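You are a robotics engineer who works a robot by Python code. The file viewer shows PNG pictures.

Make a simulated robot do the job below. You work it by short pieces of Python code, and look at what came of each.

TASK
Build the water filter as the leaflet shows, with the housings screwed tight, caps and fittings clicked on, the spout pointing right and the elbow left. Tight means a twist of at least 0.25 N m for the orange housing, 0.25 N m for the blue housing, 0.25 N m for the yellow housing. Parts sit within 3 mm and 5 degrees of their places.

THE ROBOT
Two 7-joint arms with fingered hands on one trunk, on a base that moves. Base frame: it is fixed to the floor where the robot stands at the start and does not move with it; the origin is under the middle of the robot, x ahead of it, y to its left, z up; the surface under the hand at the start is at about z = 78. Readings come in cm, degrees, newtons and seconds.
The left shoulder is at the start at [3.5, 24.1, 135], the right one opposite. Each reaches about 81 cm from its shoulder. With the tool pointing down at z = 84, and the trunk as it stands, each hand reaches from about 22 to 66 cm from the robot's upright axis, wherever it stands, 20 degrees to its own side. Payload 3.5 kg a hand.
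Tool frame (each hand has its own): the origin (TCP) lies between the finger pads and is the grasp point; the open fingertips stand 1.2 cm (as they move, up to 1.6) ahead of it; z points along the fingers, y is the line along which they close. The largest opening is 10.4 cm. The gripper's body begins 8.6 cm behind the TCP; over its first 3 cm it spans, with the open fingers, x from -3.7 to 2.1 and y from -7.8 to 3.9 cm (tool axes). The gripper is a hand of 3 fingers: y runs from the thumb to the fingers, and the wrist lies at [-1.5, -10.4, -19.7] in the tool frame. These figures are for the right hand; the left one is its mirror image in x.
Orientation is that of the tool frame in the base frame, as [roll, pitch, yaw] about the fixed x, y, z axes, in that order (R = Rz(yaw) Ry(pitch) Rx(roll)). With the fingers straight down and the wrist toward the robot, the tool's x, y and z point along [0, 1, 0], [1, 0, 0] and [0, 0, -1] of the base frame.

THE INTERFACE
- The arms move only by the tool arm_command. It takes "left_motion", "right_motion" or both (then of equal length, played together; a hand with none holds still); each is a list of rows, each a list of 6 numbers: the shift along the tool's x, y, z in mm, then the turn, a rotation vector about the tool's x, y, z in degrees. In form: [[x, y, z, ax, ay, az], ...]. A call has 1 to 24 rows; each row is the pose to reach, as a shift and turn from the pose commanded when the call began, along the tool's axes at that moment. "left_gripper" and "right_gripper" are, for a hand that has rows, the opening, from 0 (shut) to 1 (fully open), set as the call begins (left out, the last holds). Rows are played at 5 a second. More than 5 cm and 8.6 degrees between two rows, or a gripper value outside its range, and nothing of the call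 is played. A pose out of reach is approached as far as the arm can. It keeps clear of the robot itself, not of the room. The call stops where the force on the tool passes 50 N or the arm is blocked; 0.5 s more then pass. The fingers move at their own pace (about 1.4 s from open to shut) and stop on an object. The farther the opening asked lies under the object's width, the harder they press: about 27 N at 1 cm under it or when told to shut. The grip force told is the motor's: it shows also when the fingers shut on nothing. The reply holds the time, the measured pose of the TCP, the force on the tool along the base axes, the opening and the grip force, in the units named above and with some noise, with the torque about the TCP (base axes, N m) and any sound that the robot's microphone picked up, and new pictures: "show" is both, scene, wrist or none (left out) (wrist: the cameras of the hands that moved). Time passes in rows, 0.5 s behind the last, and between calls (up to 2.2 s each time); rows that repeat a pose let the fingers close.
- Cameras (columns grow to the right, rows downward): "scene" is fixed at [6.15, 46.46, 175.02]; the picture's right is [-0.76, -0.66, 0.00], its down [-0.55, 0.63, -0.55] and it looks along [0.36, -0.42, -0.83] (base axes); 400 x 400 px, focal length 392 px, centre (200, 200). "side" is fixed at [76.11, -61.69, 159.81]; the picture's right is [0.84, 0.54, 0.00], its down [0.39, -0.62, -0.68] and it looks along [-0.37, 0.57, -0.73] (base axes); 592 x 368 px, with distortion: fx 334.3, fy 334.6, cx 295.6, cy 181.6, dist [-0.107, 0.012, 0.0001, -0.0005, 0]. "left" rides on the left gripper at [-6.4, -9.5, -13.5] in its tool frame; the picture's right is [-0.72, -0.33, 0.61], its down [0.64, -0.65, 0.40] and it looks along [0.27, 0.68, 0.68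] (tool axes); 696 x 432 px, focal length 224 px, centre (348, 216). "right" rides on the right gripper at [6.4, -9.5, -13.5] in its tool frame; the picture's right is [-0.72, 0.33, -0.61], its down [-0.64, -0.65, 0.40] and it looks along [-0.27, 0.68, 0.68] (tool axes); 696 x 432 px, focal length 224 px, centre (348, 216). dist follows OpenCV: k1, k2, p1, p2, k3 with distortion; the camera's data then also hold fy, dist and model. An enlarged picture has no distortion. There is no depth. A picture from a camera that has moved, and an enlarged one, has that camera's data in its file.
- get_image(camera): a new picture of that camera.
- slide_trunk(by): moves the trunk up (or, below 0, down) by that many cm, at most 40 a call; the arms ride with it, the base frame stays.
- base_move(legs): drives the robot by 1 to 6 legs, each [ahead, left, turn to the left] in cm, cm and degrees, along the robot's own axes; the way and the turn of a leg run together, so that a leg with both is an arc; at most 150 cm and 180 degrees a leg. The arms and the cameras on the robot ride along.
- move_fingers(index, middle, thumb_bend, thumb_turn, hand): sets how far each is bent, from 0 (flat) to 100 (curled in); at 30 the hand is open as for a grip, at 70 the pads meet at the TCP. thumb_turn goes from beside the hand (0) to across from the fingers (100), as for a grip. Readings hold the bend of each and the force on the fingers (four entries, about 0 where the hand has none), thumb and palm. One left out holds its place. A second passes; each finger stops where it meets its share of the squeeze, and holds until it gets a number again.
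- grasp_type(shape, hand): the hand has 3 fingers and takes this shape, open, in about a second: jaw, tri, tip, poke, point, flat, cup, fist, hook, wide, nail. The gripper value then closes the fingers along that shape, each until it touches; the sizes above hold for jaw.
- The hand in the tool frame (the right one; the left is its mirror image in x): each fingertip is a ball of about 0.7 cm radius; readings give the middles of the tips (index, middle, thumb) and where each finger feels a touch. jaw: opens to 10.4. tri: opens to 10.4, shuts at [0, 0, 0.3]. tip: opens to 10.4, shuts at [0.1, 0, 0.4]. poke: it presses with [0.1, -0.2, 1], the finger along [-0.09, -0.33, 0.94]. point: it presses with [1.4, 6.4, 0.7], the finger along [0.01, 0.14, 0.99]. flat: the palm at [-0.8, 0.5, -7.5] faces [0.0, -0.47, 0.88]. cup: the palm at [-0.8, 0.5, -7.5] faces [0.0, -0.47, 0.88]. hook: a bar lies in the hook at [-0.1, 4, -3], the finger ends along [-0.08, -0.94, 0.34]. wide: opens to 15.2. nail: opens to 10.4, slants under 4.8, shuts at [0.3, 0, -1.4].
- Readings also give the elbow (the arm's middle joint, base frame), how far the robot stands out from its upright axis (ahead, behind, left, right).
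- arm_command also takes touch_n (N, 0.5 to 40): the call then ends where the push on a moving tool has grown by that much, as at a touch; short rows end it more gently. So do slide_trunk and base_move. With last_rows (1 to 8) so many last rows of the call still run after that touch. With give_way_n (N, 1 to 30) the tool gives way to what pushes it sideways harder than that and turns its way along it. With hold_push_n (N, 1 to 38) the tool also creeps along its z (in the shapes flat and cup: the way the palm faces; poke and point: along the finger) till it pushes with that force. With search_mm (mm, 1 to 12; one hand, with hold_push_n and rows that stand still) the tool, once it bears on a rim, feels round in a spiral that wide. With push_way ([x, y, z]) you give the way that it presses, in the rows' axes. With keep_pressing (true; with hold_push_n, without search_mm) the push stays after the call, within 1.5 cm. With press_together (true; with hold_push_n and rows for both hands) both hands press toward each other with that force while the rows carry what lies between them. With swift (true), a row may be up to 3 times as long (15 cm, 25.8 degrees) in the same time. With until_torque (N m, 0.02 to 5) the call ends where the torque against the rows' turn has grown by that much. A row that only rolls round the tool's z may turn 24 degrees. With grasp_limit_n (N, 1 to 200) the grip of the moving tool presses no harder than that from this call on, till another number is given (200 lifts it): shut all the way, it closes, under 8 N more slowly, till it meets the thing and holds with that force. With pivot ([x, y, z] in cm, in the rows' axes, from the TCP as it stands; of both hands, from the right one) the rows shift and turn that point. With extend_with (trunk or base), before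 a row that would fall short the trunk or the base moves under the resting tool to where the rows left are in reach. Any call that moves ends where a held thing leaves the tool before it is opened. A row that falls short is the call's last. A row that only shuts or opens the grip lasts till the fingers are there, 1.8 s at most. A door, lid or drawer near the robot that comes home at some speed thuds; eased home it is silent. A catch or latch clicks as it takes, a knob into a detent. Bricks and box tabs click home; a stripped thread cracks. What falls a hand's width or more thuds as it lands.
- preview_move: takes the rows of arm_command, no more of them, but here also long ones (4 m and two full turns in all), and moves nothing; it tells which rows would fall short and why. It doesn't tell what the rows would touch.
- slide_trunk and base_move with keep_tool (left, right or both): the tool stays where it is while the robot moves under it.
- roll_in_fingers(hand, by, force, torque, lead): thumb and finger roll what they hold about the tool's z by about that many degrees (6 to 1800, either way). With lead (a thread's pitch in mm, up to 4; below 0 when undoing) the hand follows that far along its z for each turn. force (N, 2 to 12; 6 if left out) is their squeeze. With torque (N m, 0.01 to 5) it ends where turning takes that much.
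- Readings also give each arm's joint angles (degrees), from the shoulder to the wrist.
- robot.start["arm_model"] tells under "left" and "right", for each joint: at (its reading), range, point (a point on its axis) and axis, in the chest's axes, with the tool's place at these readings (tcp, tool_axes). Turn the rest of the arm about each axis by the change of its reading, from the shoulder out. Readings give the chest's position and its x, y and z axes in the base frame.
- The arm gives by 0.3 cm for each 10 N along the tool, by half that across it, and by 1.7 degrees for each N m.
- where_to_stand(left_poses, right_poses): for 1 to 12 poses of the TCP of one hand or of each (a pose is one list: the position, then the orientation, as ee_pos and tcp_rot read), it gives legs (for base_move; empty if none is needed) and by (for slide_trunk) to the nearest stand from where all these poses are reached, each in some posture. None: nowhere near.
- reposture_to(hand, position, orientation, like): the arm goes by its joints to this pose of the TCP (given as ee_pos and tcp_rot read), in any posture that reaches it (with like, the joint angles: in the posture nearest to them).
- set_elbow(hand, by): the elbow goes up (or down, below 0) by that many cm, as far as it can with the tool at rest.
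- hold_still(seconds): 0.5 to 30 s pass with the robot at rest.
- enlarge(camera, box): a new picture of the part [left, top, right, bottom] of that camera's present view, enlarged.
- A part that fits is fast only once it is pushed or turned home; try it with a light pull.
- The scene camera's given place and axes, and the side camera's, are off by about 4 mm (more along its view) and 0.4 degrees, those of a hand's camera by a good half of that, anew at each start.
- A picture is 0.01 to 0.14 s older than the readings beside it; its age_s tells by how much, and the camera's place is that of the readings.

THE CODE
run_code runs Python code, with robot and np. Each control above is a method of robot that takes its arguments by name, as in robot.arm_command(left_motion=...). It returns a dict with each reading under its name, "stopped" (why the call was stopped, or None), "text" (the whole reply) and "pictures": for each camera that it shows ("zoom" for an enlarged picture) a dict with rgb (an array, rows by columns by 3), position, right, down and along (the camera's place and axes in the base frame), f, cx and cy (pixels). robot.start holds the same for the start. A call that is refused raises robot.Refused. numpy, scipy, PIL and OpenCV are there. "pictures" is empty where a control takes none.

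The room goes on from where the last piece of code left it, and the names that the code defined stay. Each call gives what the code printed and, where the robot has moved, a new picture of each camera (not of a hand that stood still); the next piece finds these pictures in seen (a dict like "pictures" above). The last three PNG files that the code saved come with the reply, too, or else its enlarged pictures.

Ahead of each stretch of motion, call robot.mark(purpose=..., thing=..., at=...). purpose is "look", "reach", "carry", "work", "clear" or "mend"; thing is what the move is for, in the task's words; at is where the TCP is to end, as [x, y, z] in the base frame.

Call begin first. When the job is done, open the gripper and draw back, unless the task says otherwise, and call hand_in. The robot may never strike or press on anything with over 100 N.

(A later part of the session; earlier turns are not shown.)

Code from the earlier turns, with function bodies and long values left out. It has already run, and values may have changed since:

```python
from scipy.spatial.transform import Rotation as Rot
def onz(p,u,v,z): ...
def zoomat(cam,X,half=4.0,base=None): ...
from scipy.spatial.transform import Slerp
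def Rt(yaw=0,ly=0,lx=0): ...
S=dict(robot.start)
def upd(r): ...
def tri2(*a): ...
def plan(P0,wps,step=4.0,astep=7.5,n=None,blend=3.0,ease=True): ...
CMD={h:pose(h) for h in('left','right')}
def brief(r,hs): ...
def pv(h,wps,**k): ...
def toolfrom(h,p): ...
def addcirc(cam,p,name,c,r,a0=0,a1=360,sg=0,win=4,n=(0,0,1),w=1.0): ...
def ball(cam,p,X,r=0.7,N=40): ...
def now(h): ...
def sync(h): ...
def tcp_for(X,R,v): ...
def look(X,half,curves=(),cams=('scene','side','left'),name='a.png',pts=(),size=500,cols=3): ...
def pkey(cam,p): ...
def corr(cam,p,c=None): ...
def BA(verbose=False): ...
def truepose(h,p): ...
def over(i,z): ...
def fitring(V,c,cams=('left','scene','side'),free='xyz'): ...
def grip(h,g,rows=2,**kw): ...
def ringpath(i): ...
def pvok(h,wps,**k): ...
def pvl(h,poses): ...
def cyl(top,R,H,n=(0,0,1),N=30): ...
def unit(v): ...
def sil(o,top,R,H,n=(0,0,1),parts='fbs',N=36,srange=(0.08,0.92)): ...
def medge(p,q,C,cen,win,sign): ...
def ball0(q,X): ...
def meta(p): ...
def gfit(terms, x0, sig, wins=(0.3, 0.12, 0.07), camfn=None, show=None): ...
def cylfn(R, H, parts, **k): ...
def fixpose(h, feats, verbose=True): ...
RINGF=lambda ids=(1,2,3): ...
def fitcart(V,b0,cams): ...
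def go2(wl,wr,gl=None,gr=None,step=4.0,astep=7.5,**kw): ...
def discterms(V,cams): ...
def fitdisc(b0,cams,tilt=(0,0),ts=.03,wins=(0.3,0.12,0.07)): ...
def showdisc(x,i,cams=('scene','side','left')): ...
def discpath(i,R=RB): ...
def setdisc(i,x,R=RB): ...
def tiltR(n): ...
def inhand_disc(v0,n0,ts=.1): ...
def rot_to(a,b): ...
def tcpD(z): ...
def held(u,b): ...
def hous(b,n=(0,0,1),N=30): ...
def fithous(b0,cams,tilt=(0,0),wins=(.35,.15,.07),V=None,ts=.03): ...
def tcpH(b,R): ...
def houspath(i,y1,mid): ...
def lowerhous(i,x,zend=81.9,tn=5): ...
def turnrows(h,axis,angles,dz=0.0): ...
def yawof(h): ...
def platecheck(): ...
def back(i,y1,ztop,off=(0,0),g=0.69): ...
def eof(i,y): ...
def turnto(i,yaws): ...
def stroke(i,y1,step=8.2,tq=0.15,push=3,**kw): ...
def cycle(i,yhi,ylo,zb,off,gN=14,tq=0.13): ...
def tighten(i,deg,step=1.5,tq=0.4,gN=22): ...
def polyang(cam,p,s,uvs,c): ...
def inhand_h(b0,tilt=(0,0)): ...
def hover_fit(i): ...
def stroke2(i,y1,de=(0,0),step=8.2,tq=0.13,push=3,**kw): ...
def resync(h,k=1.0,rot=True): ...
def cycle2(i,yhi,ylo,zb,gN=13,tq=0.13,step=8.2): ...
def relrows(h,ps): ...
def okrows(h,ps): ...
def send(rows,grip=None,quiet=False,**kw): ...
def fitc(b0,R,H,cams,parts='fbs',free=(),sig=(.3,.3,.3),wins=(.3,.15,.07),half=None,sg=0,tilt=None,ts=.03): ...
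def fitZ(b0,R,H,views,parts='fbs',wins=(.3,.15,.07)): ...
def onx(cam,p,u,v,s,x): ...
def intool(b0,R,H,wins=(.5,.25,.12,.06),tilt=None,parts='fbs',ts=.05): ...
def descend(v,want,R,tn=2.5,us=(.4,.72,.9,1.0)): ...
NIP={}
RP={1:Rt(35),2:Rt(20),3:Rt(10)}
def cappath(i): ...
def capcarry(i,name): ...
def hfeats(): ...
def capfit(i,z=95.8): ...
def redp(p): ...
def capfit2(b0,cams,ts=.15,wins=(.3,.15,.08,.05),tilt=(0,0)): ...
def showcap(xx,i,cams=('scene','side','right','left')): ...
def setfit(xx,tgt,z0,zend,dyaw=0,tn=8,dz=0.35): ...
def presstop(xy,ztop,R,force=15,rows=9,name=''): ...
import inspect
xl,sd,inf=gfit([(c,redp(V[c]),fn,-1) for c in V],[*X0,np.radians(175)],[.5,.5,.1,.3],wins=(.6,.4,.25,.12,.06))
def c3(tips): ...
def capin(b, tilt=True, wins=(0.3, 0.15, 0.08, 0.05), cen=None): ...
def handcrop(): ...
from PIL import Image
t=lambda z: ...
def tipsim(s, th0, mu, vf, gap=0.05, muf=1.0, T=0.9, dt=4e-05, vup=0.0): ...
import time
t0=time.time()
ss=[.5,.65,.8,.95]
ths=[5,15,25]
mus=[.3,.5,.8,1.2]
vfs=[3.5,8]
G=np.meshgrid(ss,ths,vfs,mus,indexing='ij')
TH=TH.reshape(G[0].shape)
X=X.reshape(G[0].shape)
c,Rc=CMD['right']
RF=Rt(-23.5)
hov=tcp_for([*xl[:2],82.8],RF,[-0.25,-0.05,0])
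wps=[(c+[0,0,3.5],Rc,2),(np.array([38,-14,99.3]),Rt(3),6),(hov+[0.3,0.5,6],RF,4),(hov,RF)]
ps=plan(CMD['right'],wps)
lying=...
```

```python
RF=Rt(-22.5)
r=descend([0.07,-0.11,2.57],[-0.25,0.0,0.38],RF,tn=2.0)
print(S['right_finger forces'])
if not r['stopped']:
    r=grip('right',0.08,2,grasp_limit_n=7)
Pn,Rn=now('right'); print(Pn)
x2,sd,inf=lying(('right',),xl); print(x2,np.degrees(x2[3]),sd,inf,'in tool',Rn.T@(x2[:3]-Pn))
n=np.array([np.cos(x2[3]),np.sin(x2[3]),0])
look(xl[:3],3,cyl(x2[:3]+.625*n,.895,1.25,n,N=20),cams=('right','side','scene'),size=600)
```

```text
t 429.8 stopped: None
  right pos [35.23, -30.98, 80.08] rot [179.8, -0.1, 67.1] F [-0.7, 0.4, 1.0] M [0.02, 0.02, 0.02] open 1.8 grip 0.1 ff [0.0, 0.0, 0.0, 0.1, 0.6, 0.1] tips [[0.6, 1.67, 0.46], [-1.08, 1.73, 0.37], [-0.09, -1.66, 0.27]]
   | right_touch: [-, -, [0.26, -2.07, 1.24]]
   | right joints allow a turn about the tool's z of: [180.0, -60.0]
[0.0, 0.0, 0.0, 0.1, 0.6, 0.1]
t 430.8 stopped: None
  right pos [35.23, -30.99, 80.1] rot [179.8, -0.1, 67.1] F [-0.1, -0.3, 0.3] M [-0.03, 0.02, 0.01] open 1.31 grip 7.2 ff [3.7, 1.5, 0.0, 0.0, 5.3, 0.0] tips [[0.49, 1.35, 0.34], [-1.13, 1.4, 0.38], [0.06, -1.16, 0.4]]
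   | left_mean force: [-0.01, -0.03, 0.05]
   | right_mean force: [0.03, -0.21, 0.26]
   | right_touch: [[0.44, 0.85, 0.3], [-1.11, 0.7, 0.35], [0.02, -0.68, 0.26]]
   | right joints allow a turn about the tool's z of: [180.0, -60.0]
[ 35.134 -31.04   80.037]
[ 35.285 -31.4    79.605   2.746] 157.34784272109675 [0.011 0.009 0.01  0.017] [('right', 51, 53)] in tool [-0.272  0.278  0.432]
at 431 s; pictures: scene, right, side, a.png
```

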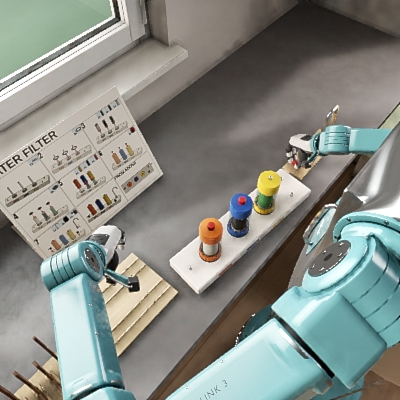

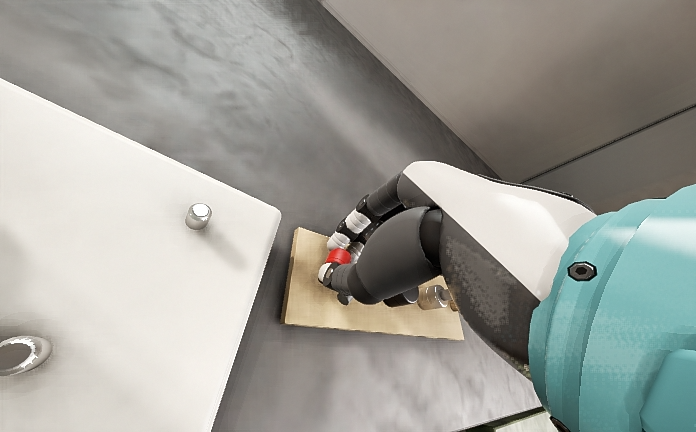

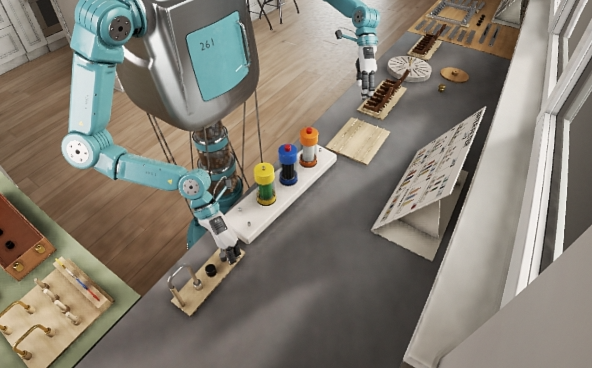

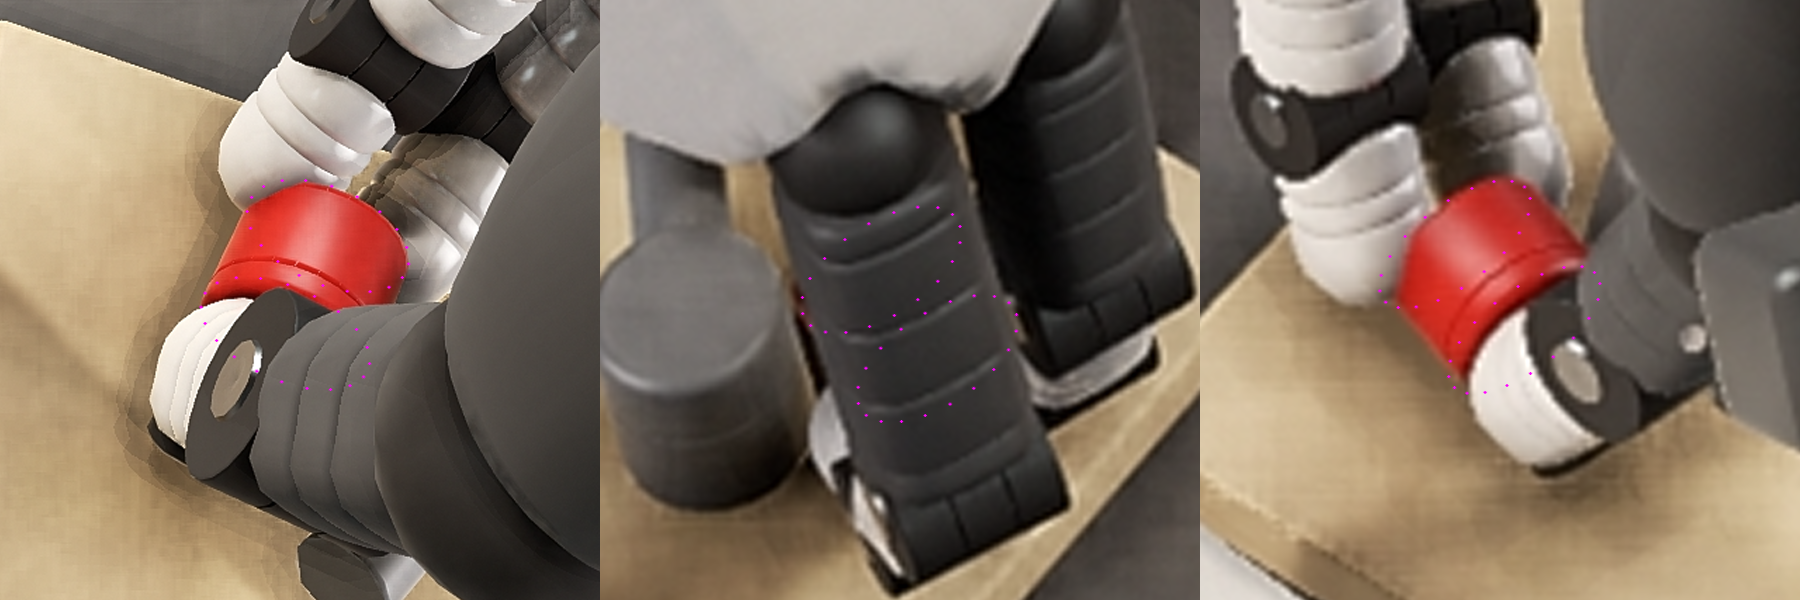

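```python
c,Rc=CMD['right']; vL=np.array([-0.26,0.17,0.345])
cap0=np.array([35.17,-31.35,79.605])   # cap centre now, by the fixed cameras
off=c-(cap0-Rc@vL); print('cmd offset',off)
R1=Rt(0); P1=np.array([37.92,-30.3,79.66])-R1@vL+off*[.5,.5,1]
sl=Slerp([0,1],Rot.from_matrix([Rc,R1]))
ps=[(c+[0.1,0.15,.35],Rc),(c+(P1-c)*[.3,.5,0]+[0,0,.55],sl(.25).as_matrix()),(c+(P1-c)*[.65,.8,0]+[0,0,.55],sl(.58).as_matrix()),(c+(P1-c)*[.92,.96,0]+[0,0,.4],sl(.88).as_matrix()),(P1+[0,0,.08],R1)]
assert okrows('right',ps)
robot.mark(purpose='mend',thing='fallen red cap: to the board edge, to stand it up',at=list(map(float,P1)))
send({'right':ps})
Pn,Rn=now('right'); print(Pn,CMD['right'][0])
x3,sd,inf=lying(('right',),np.array([*(Pn+Rn@vL),np.pi]),sg=(.3,.3,.02,.2)); print(x3,np.degrees(x3[3]),sd,inf,'in tool',Rn.T@(x3[:3]-Pn))
x4,sd,inf=lying(('scene','side'),np.array([*(Pn+Rn@vL),np.pi]),sg=(.3,.3,.1,.2)); print(x4,np.degrees(x4[3]),sd,inf)
n=np.array([np.cos(x3[3]),np.sin(x3[3]),0])
edge=[np.linspace([37.63,-28.17,78.7],[37.6,-36,78.7],40),np.linspace([37.63,-28.17,78.7],[32,-28.15,78.7],30)]
look(x3[:3],3,cyl(x3[:3]+.625*n,.895,1.25,n,N=20)+edge,cams=('right','side','scene'),size=600)
```

```text
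cmd offset [0.187 0.088 0.042]
t 432.2 stopped: None
  right pos [37.81, -30.13, 80.31] rot [179.3, 0.1, 89.9] F [0.3, 0.1, -0.1] M [-0.01, 0.01, -0.01] open 1.27 grip 6.8 ff [3.7, 1.7, 0.1, 0.0, 5.3, 0.0] tips [[0.49, 1.35, 0.34], [-1.13, 1.4, 0.38], [0.06, -1.16, 0.4]]
   | right_touch: [[0.53, 0.79, 0.3], [-1.11, 0.7, 0.28], [-0.03, -0.65, 0.29]]
   | right joints allow a turn about the tool's z of: [190.0, -30.0]
[ 37.744 -30.305  80.117] [ 37.843 -29.996  80.127]
[ 37.936 -30.523  79.779   3.128] 179.24511434386002 [0.019 0.01  0.02  0.019] [('right', 51, 53)] in tool [-0.217  0.189  0.341]
[ 37.772 -30.496  79.934   3.118] 178.67658084572682 [0.008 0.004 0.007 0.014] [('scene', 33, 48), ('side', 59, 76)]
at 432 s; pictures: scene, right, side, a.png
```

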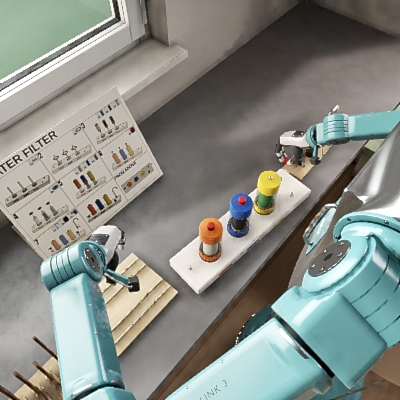

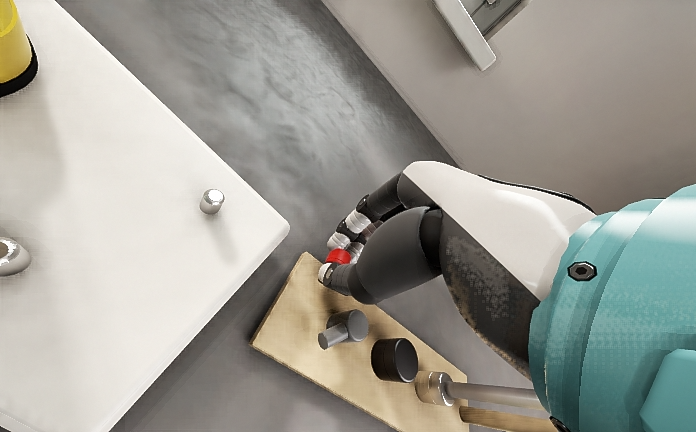

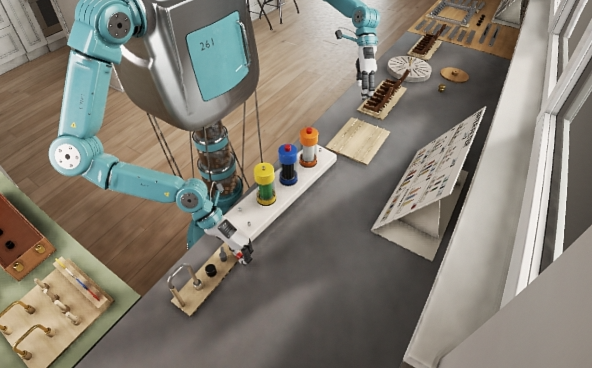

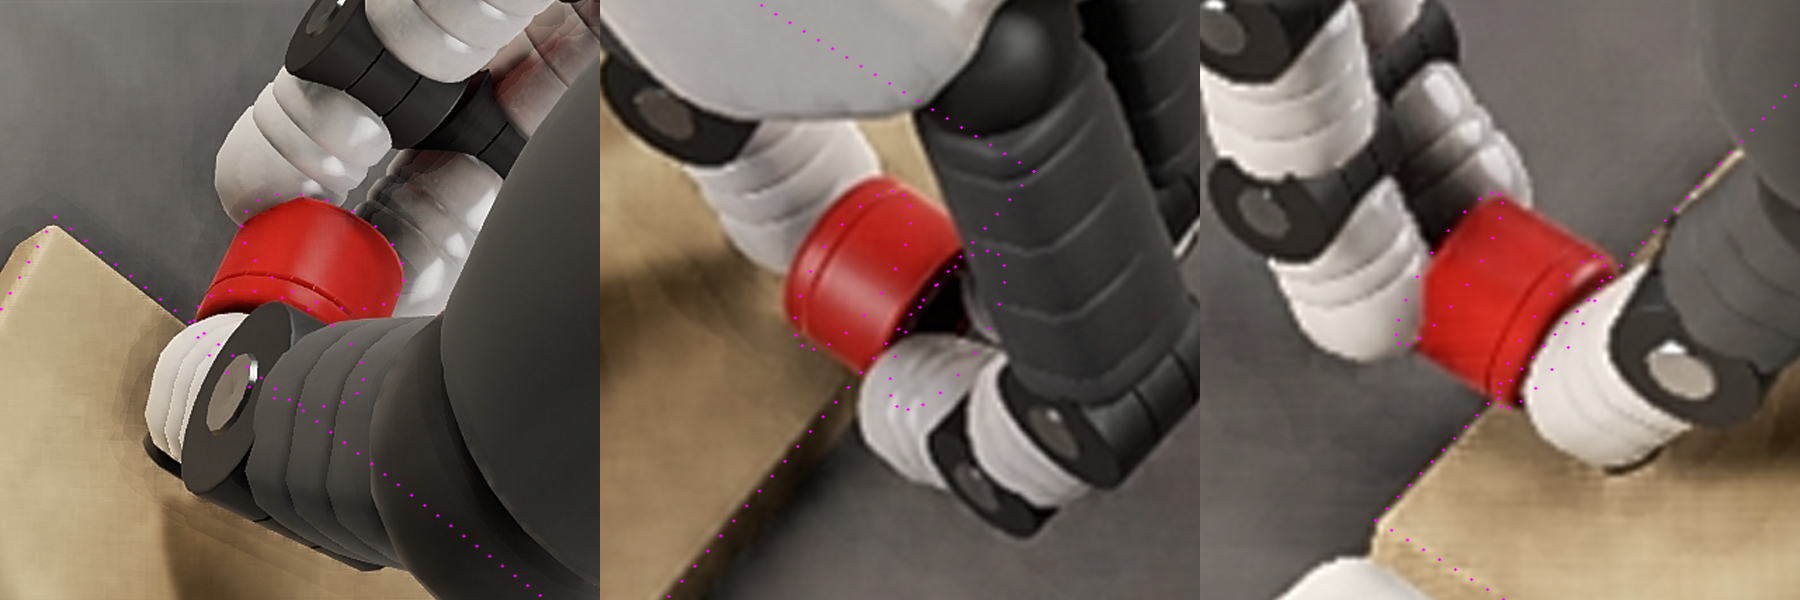

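```python
c,Rc=CMD['right']
robot.mark(purpose='mend',thing='fallen red cap: let it tip upright off the edge',at=list(map(float,c+[.15,0,-.3])))
r=send({'right':[(c+[.13,0,-.15],Rc),(c+[.15,0,-.29],Rc)]},touch_n=1.5)
x4,sd,inf=lying(('scene','side'),np.array([37.92,-30.5,79.65,np.pi]),sg=(.3,.3,.1,.2)); print(x4,np.degrees(x4[3]),sd,inf)
s_=x4[0]+.625-37.62; print('overhang',s_,'gap',x4[2]-79.605)
if 0.78<s_<1.06 and x4[2]<79.78:
    r=grip('right',0.42,2)
look(np.array([38.8,-30.5,79]),3.5,edge,cams=('right','side','scene'),size=600)
```

```text
t 433.4 stopped: stopped in row 2 (right hand): the force on the tool changed by as much as was asked; the commanded pose now lies on the row's line, as far along as the tool got
  right pos [37.95, -30.11, 80.03] rot [179.3, 0.1, 89.8] F [0.6, 0.3, 0.6] M [0.06, -0.03, 0.05] open 1.24 grip 6.8 ff [3.7, 2.0, 0.0, 0.0, 6.0, 0.0] tips [[0.49, 1.35, 0.34], [-1.13, 1.4, 0.38], [-0.12, -1.14, 0.28]]
   | right_touch: [[0.57, 0.82, 0.28], [-1.04, 0.8, 0.32], [0.04, -0.78, 0.27]]
   | right joints allow a turn about the tool's z of: [190.0, -30.0]
   | stopped in row 2 (right hand): the force on the tool changed by as much as was asked; the commanded pose now lies on the row's line, as far along as the tool got
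[ 37.939 -30.518  79.716   3.133] 179.5293909981784 [0.008 0.004 0.007 0.013] [('scene', 34, 44), ('side', 63, 79)]
overhang 0.9437822554048552 gap 0.11052923141126314
t 435.0 stopped: None
  right pos [37.94, -30.1, 80.03] rot [179.3, 0.0, 89.8] F [0.0, 0.1, 0.6] M [0.0, 0.03, -0.03] open 4.53 grip 0.1 ff [0.0, 0.0, 0.0, 0.1, 0.6, 0.0] tips [[0.58, 2.96, 0.36], [-1.05, 2.95, 0.41], [-0.07, -3.01, 0.28]]
   | left_mean force: [-0.19, -0.01, 0.05]
   | right_mean force: [0.14, 0.04, 0.41]
   | right_touch: [-, -, [0.37, -3.49, 1.25]]
   | right joints allow a turn about the tool's z of: [190.0, -30.0]
at 435 s; pictures: scene, right, side, a.png
```

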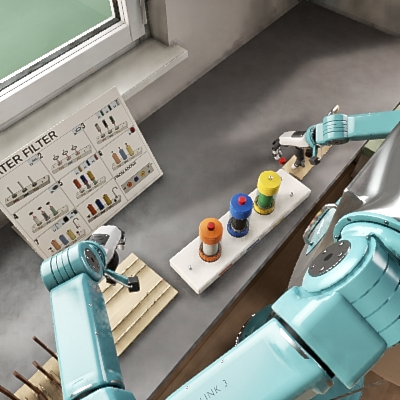

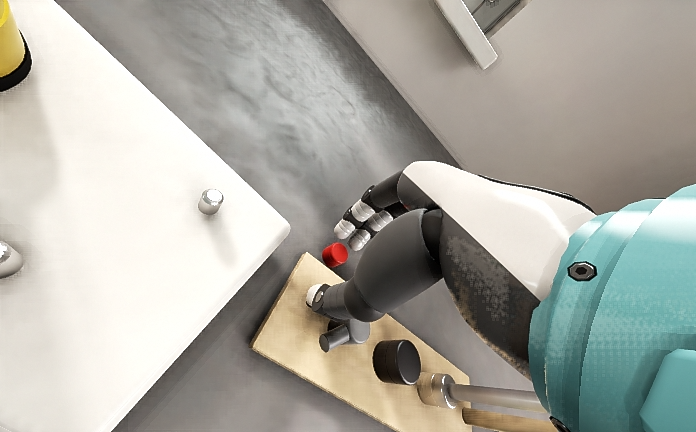

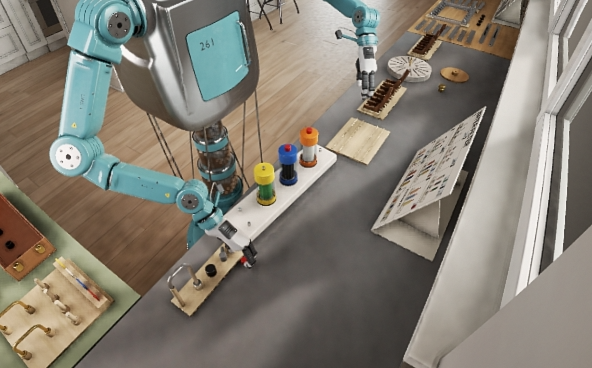

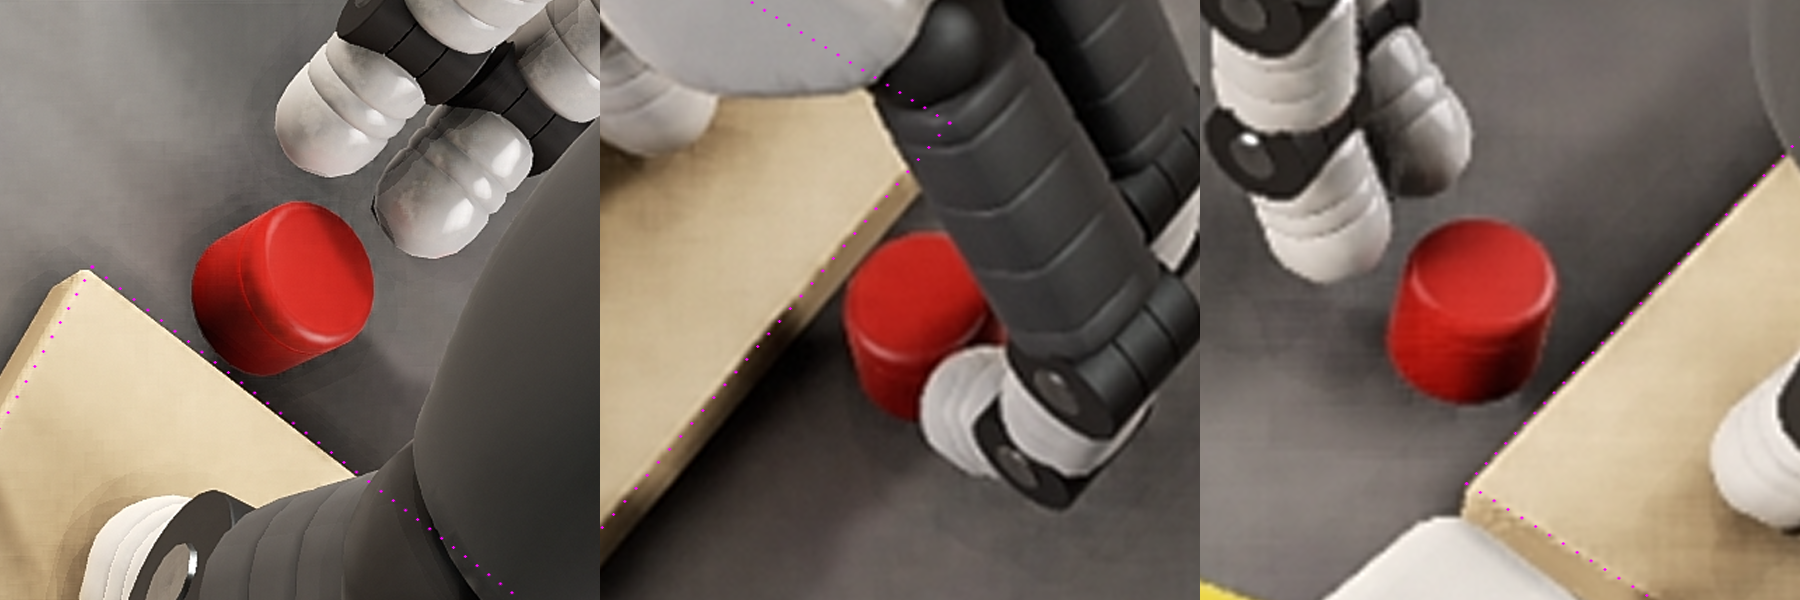

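```python
xa,sd,inf=capfit2([39.2,-30.5,77.95],('scene','side'),ts=.001); print(xa,sd,inf)
Pn,Rn=now('right')
V=redp(zoomat('right',xa[:3]+[0,0,.6],2.2))
def fnu(x,o):
    t=x[:3]+[0,0,1.25]; return sil(o,t,.895,1.25,(0,0,1),'fbs',N=24,srange=(.15,.85)),t-[0,0,.62]
xh,sd,inf=gfit([('right',V,fnu,-1)],[*xa[:2],Pn[2]-1.25-0.72],[.3,.3,.3]); print(xh,sd,inf,Rn.T@(xh-Pn),Pn,CMD['right'][0])
b=robot.get_image(camera='right')['pictures']['right']
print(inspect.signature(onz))
q=corr('right',b)
def bp(q,u,v,z):
    d=np.array(q['along'])+np.array(q['right'])*(u-q['cx'])/q['f']+np.array(q['down'])*(v-q['cy'])/q['f']; o=np.array(q['position']); return o+d*(z-o[2])/d[2]
print('plate corner',bp(q,289,228,81.6),bp(q,200,138,81.6),bp(q,200,320,81.6))
for yaw in(-70,-78,70):
    c,Rc=CMD['right']; print(yaw,pvok('right',[(np.array([39.2,-30.4,81.5]),Rt(yaw)),(np.array([39.2,-30.4,79.25]),Rt(yaw))]))
```

```text
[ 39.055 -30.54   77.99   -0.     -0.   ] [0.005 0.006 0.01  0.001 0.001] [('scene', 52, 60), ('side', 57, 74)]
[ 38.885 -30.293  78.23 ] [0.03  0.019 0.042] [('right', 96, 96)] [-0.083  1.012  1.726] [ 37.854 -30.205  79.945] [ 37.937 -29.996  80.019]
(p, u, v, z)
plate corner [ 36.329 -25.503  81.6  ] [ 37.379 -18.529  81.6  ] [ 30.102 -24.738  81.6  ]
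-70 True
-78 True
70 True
at 435 s; pictures: scene, side, 1874_zoom.png, 1876_zoom.png, 1879_zoom.png
```

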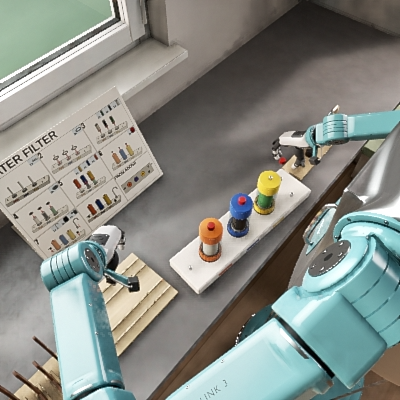

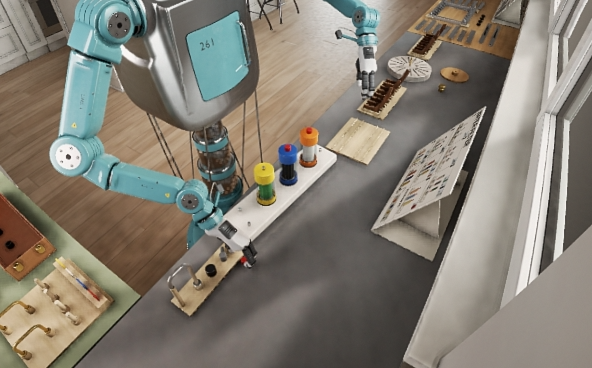

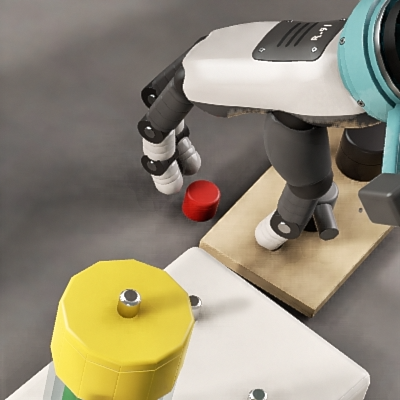

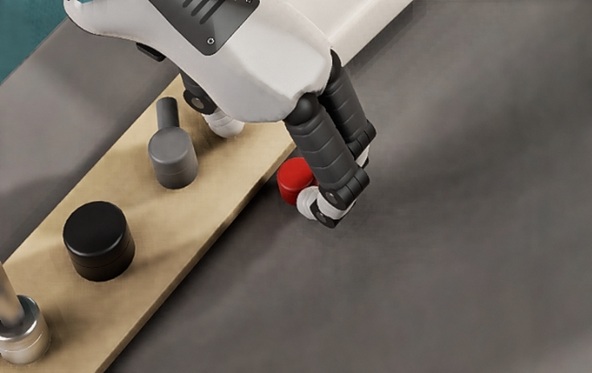

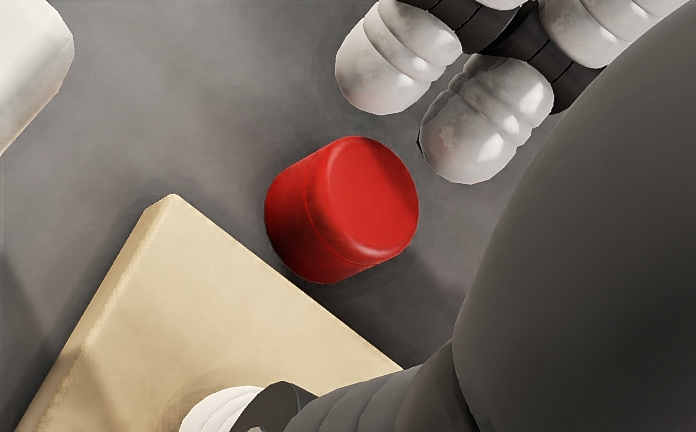

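```python
c,Rc=CMD['right']
robot.mark(purpose='mend',thing='fallen red cap: grasp it upright',at=[40.25,-30.45,79.25])
P=c+[2.65,-0.17,0.03]
send({'right':[(c+[.5,-.04,.15],Rc),(c+[1.8,-.12,.15],Rc),(P,Rc)]},quiet=True)
r=send({'right':[(P,Rc),(P+[0,0,-.03],Rc),(P+[-.1,0,-.3],Rc),(P+[-.17,0,-.55],Rc),(P+[-.2,0,-.74],Rc)]},{'right':0.19},touch_n=2.0)
Pn,Rn=now('right')
V=redp(zoomat('right',Pn-[0,0,.6],2.2))
xh,sd,inf=gfit([('right',V,fnu,-1)],[Pn[0]-.1,Pn[1]-.1,Pn[2]-1.27],[.3,.3,.03],wins=(.5,.3,.15,.08)); print(xh,sd,inf,Rn.T@(xh-Pn),Pn,CMD['right'][0])
xa,sd,inf=capfit2([*xh[:2],77.98],('scene','side'),ts=.001); print(xa,sd,inf)
look(xh+[0,0,.6],3,cyl(xh+[0,0,1.25],.895,1.25,N=20),cams=('right','side','scene'),size=600)
```

```text
t 438.3 stopped: None
  right pos [40.45, -30.31, 79.27] rot [179.3, 0.0, 89.8] F [0.1, 0.2, -0.8] M [-0.01, 0.0, -0.01] open 2.04 grip 0.0 ff [0.0, 0.0, 0.0, 0.0, 0.0, 0.0] tips [[0.57, 1.67, 0.48], [-1.05, 1.75, 0.4], [0.01, -1.74, 0.29]]
   | right joints allow a turn about the tool's z of: [160.0, -30.0]
[ 40.626 -30.379  77.931] [0.022 0.013 0.028] [('right', 58, 74)] [-0.075  0.148  1.265] [ 40.467 -30.302  79.195] [ 40.387 -30.166  79.309]
[ 40.408 -30.548  78.031  -0.      0.   ] [0.006 0.008 0.013 0.001 0.001] [('scene', 38, 56), ('side', 39, 66)]
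at 438 s; pictures: scene, right, side, a.png
```

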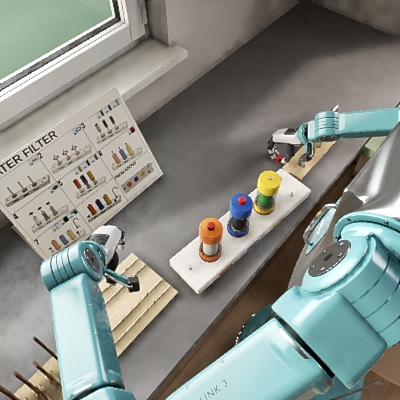

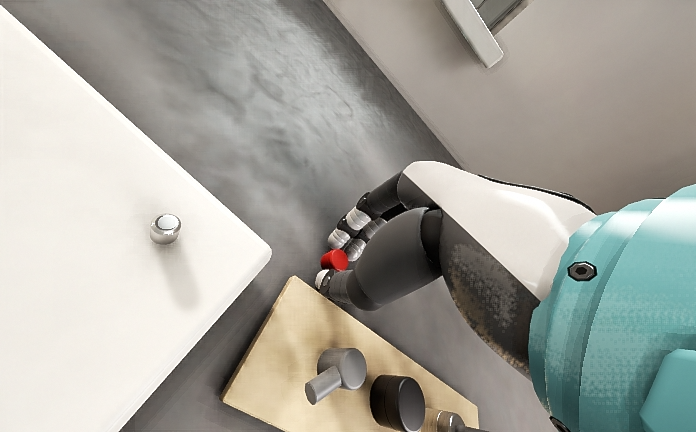

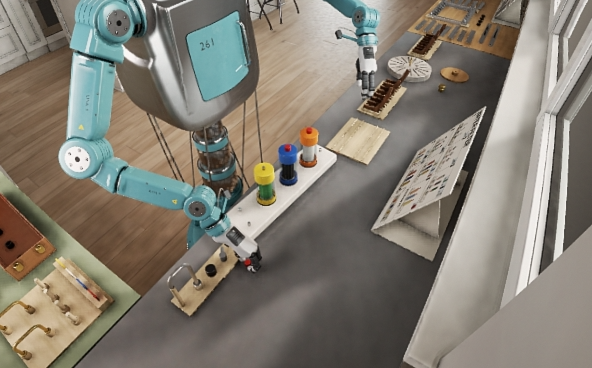

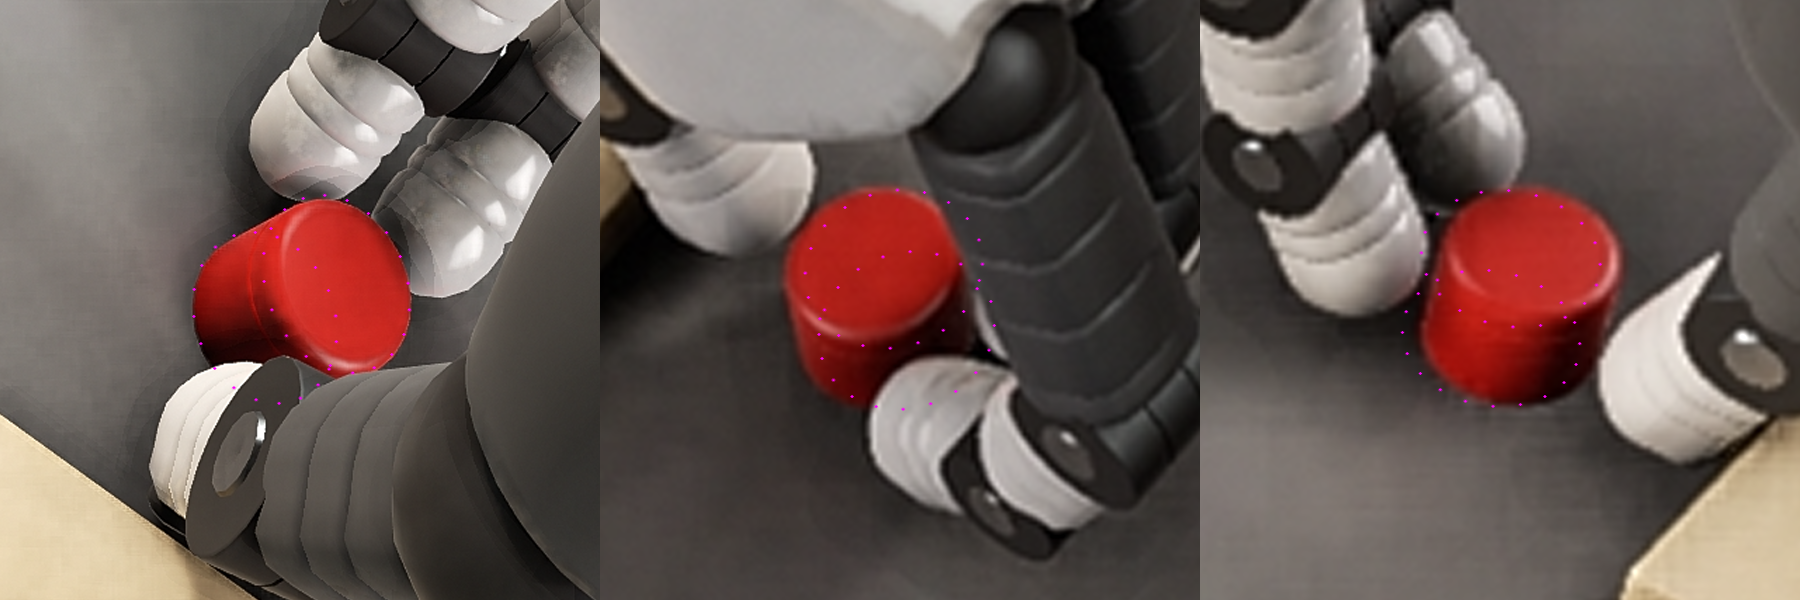

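```python
c,Rc=CMD['right']
r=send({'right':[(c+[0.05,0,-.02],Rc)]*2},{'right':0.10},grasp_limit_n=9)
cc,rho=c3(S['right_fingertips']); print(cc,rho)
(x1,sd,inf),fn=capin([-0.12,0.17,1.3],tilt=True); print('axis xy, top z in tool, tilt',x1,sd,inf)
ff=S['right_finger forces']
ok=-0.33<cc[0]<0.1 and min(ff[0],ff[1])>2 and x1[2]<0.2 and abs(x1[3])<.12 and abs(x1[4])<.12
print(ok)
if ok:
    resync('right',0.6); vC=np.array([-0.11,0.19,1.32])
    robot.mark(purpose='carry',thing='red cap to the yellow housing',at=[32.75,-10.9,95.6])
    c,Rc=CMD['right']; R=RP[3]; t=lambda z: np.array([*NIP[3][:2],z])-R@vC
    wps=[(c+[0,1,12],Rc,7),(t(98.0)+[2.5,-6,0],R,4),(t(97.3),R,1),(t(95.8),R)]
    ps=plan(CMD['right'],wps,step=3.2); ps=[(c+(ps[0][0]-c)*u,Rc) for u in(.15,.5)]+ps; assert okrows('right',ps); print(len(ps))
    send({'right':ps}); print(resync('right'),S['right_elbow'],S['right_joint angles'])
    if S['right_opening']>0.8:
        (x1,sd,inf),fn=capin([-0.12,0.17,1.3],tilt=True); print('axis xy, top z in tool, tilt',x1,sd,inf)
        tp=fixpose('right',hfeats())
        b0=tp[0]+tp[1]@vC
        xx,sd,inf=capfit2(b0,('right','side','scene'))
        print(xx,sd,inf, 'in tool',tp[1].T@(xx[:3]-tp[0]),NIP[3])
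        showcap(xx,3,cams=('right','side','scene'))
```

```text
t 439.6 stopped: None
  right pos [40.46, -30.33, 79.29] rot [179.3, 0.0, 89.8] F [0.7, 0.2, 0.9] M [-0.01, 0.01, 0.04] open 1.32 grip 5.8 ff [3.5, 1.5, 0.0, 0.0, 4.5, 0.0] tips [[0.64, 1.2, 0.38], [-1.08, 1.33, 0.46], [0.01, -1.31, 0.2]]
   | right_touch: [[0.33, 0.82, 0.13], [-0.69, 0.88, 0.36], [-0.11, -0.73, 0.18]]
   | right joints allow a turn about the tool's z of: [160.0, -30.0]
[-0.308  0.104] 1.449090687623222
axis xy, top z in tool, tilt [-0.111  0.173 -0.051  0.031  0.043] [0.011 0.014 0.038 0.036 0.07 ] [('right', 34, 45)]
False
at 440 s; pictures: scene, right, side, 1904_zoom.png
```

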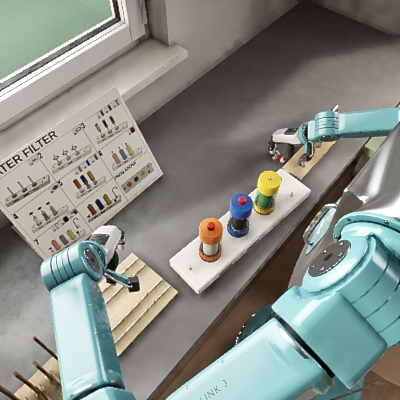

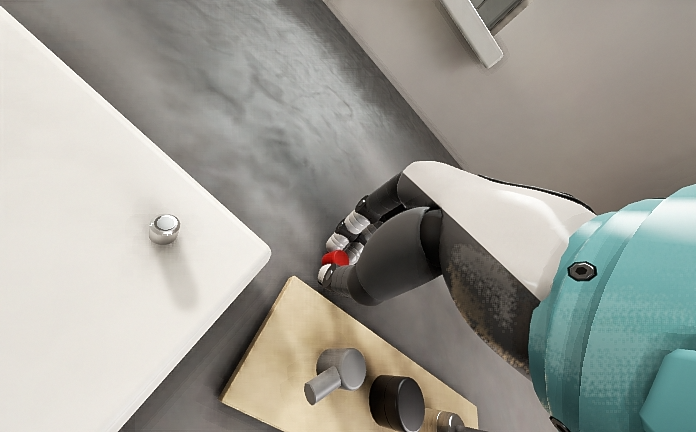

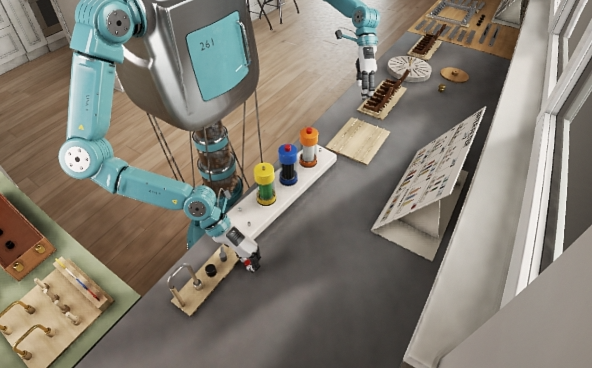

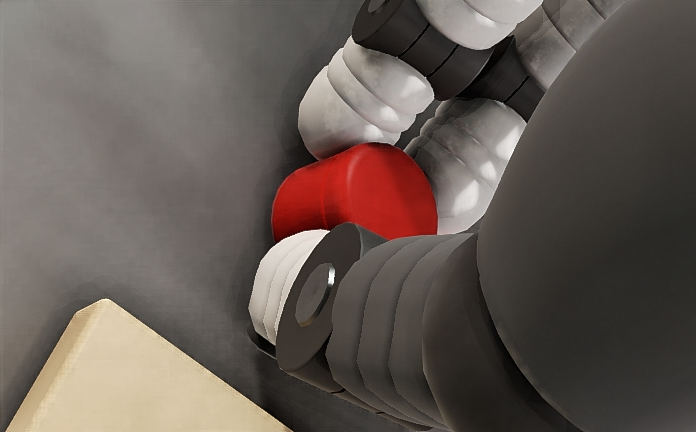

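```python
A=np.asarray(handcrop())
resync('right',0.6); vC=np.array([-0.11,0.19,1.25])
robot.mark(purpose='carry',thing='red cap to the yellow housing',at=[32.75,-10.9,95.6])
c,Rc=CMD['right']
send({'right':[(c+[0,0,z],Rc) for z in(.2,.6,1.2,1.9)]})
B=np.asarray(handcrop())
D=np.clip(128+2*(B.astype(int)-A.astype(int)),0,255).astype(np.uint8)
Image.fromarray(np.hstack([A,B,D]).astype(np.uint8)).resize((1950,404)).save('a.png')
(x1,sd,inf),fn=capin([-0.12,0.17,1.25],tilt=True); print('axis xy, top z in tool, tilt',x1,sd,inf)
```

```text
t 440.9 stopped: None
  right pos [40.48, -30.2, 81.08] rot [179.3, 0.0, 89.8] F [0.3, 0.7, 0.7] M [-0.03, 0.01, 0.0] open 1.09 grip 2.3 ff [2.5, 1.0, 0.1, 0.1, 3.2, 0.0] tips [[0.64, 1.1, 0.34], [-1.08, 1.33, 0.46], [-0.06, -1.39, 0.37]]
   | right_touch: [[0.37, 0.74, 0.28], [-0.67, 0.93, 0.27], [-0.05, -0.77, 0.14]]
   | right joints allow a turn about the tool's z of: [180.0, -30.0]
axis xy, top z in tool, tilt [-0.119  0.168 -0.017  0.044  0.054] [0.01  0.014 0.04  0.035 0.07 ] [('right', 31, 44)]
at 441 s; pictures: scene, right, side, a.png
```

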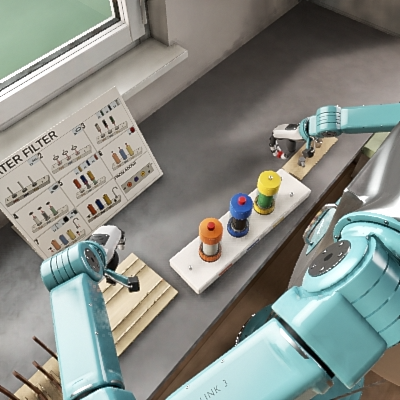

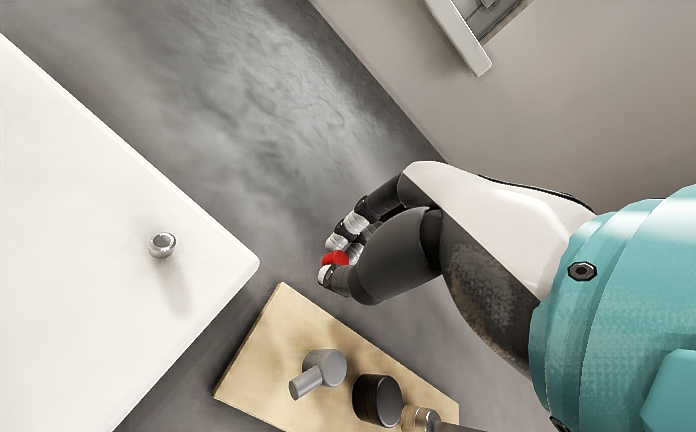

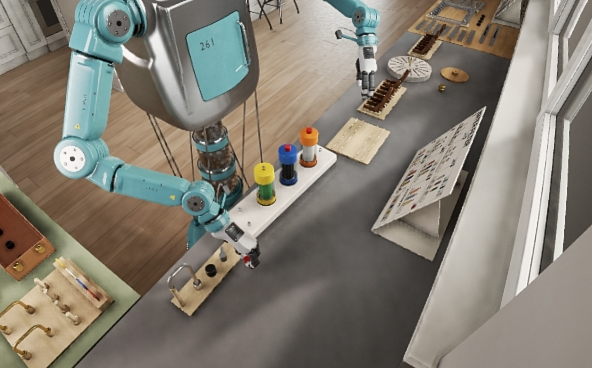

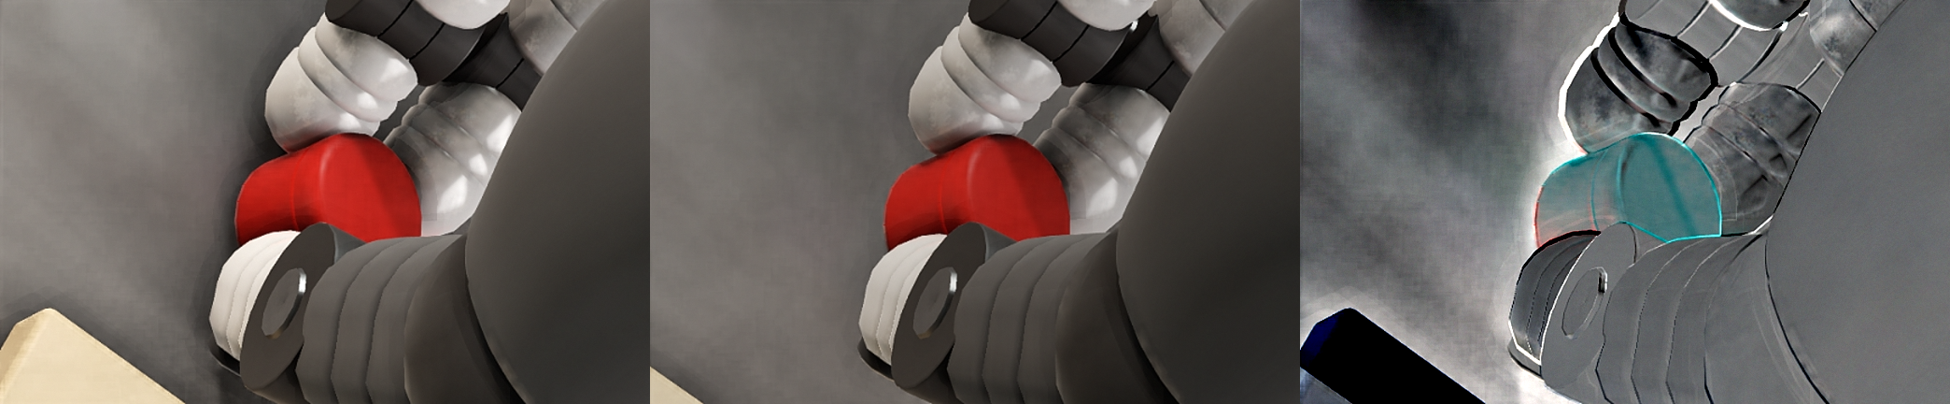

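```python
A=np.asarray(handcrop()); r=upd(robot.hold_still(seconds=1.0)); brief(r,['right']); B=np.asarray(handcrop())
(x2,sd,inf),fn=capin([-0.12,0.17,1.25],tilt=True); print(x2,x2-x1)
ff=S['right_finger forces']
if ff[4]>2.3 and np.abs(x2-x1)[:3].max()<0.04:
    c,Rc=CMD['right']; R=RP[3]; t=lambda z: np.array([*NIP[3][:2],z])-R@vC
    wps=[(c+[0,1,11],Rc,7),(t(98.0)+[2.5,-6,0],R,4),(t(97.3),R,1),(t(95.8),R)]
    ps=plan(CMD['right'],wps,step=3.0); ps=[(c+(ps[0][0]-c)*u,Rc) for u in(.35,)]+ps; assert okrows('right',ps); print(len(ps))
    send({'right':ps}); print(resync('right'),S['right_elbow'],S['right_joint angles'])
    if S['right_finger forces'][4]>0.5:
        (x1,sd,inf),fn=capin([-0.12,0.17,1.25],tilt=True); print('axis xy, top z in tool, tilt',x1,sd,inf)
        tp=fixpose('right',hfeats())
        b0=tp[0]+tp[1]@vC
        xx,sd,inf=capfit2(b0,('right','side','scene'))
        print(xx,sd,inf, 'in tool',tp[1].T@(xx[:3]-tp[0]),NIP[3])
        showcap(xx,3,cams=('right','side','scene'))
```

```text
t 441.9 stopped: None
  right pos [40.49, -30.18, 81.06] rot [179.3, 0.0, 89.8] F [-0.1, -1.0, -0.5] M [0.01, 0.0, 0.01] open 1.17 grip 4.7 ff [3.2, 2.1, 0.1, 0.0, 4.3, 0.1] tips [[0.64, 1.1, 0.34], [-1.08, 1.33, 0.46], [0.02, -1.28, 0.36]]
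   | left_mean force: [0.0, 0.22, 0.06]
   | right_mean force: [-0.07, 0.04, 0.07]
   | right_touch: [[0.29, 0.76, 0.39], [-0.72, 0.89, 0.27], [-0.03, -0.8, 0.27]]
[-0.112  0.172 -0.057  0.077  0.08 ] [ 0.007  0.003 -0.04   0.033  0.026]
14
t 445.2 stopped: None
  right pos [32.48, -10.76, 97.07] rot [-179.7, -0.3, 99.9] F [0.6, 0.4, 0.8] M [0.0, -0.02, 0.0] open 1.21 grip 3.9 ff [2.4, 1.9, 0.0, 0.0, 3.2, 0.1] tips [[0.63, 1.2, 0.39], [-1.14, 1.31, 0.23], [0.02, -1.28, 0.36]]
   | right_touch: [[0.33, 0.82, 0.26], [-0.64, 0.93, 0.29], [-0.1, -0.72, 0.22]]
   | right joints allow a turn about the tool's z of: [50.0, -260.0]
(array([-0.07, -0.04,  0.01]), array([ 0.19,  0.3 , -0.08])) [9.19, -37.51, 108.25] [10.5, 30.0, -49.1, 134.1, -0.5, -89.0, 47.3]
axis xy, top z in tool, tilt [-0.126  0.168 -0.114  0.114  0.058] [0.01  0.014 0.029 0.032 0.063] [('right', 29, 48)]
cam offset [ 0.015  0.012 -0.059 -0.05   0.045 -0.011] sd [0.032 0.032 0.021] [(35, 35), (34, 35), (36, 36), (36, 36), (36, 36), (36, 36)] tcp-cmd [ 0.006 -0.106 -0.068] rot [-0.108 -0.049 -0.02 ]
[ 32.55  -10.994  95.969   0.023  -0.153] [0.016 0.015 0.008 0.024 0.025] [('right', 22, 30), ('side', 63, 82), ('scene', 10, 32)] in tool [-0.044  0.067  1.019] [ 32.749 -10.897  94.271]
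at 445 s; pictures: scene, right, side, a.png
```

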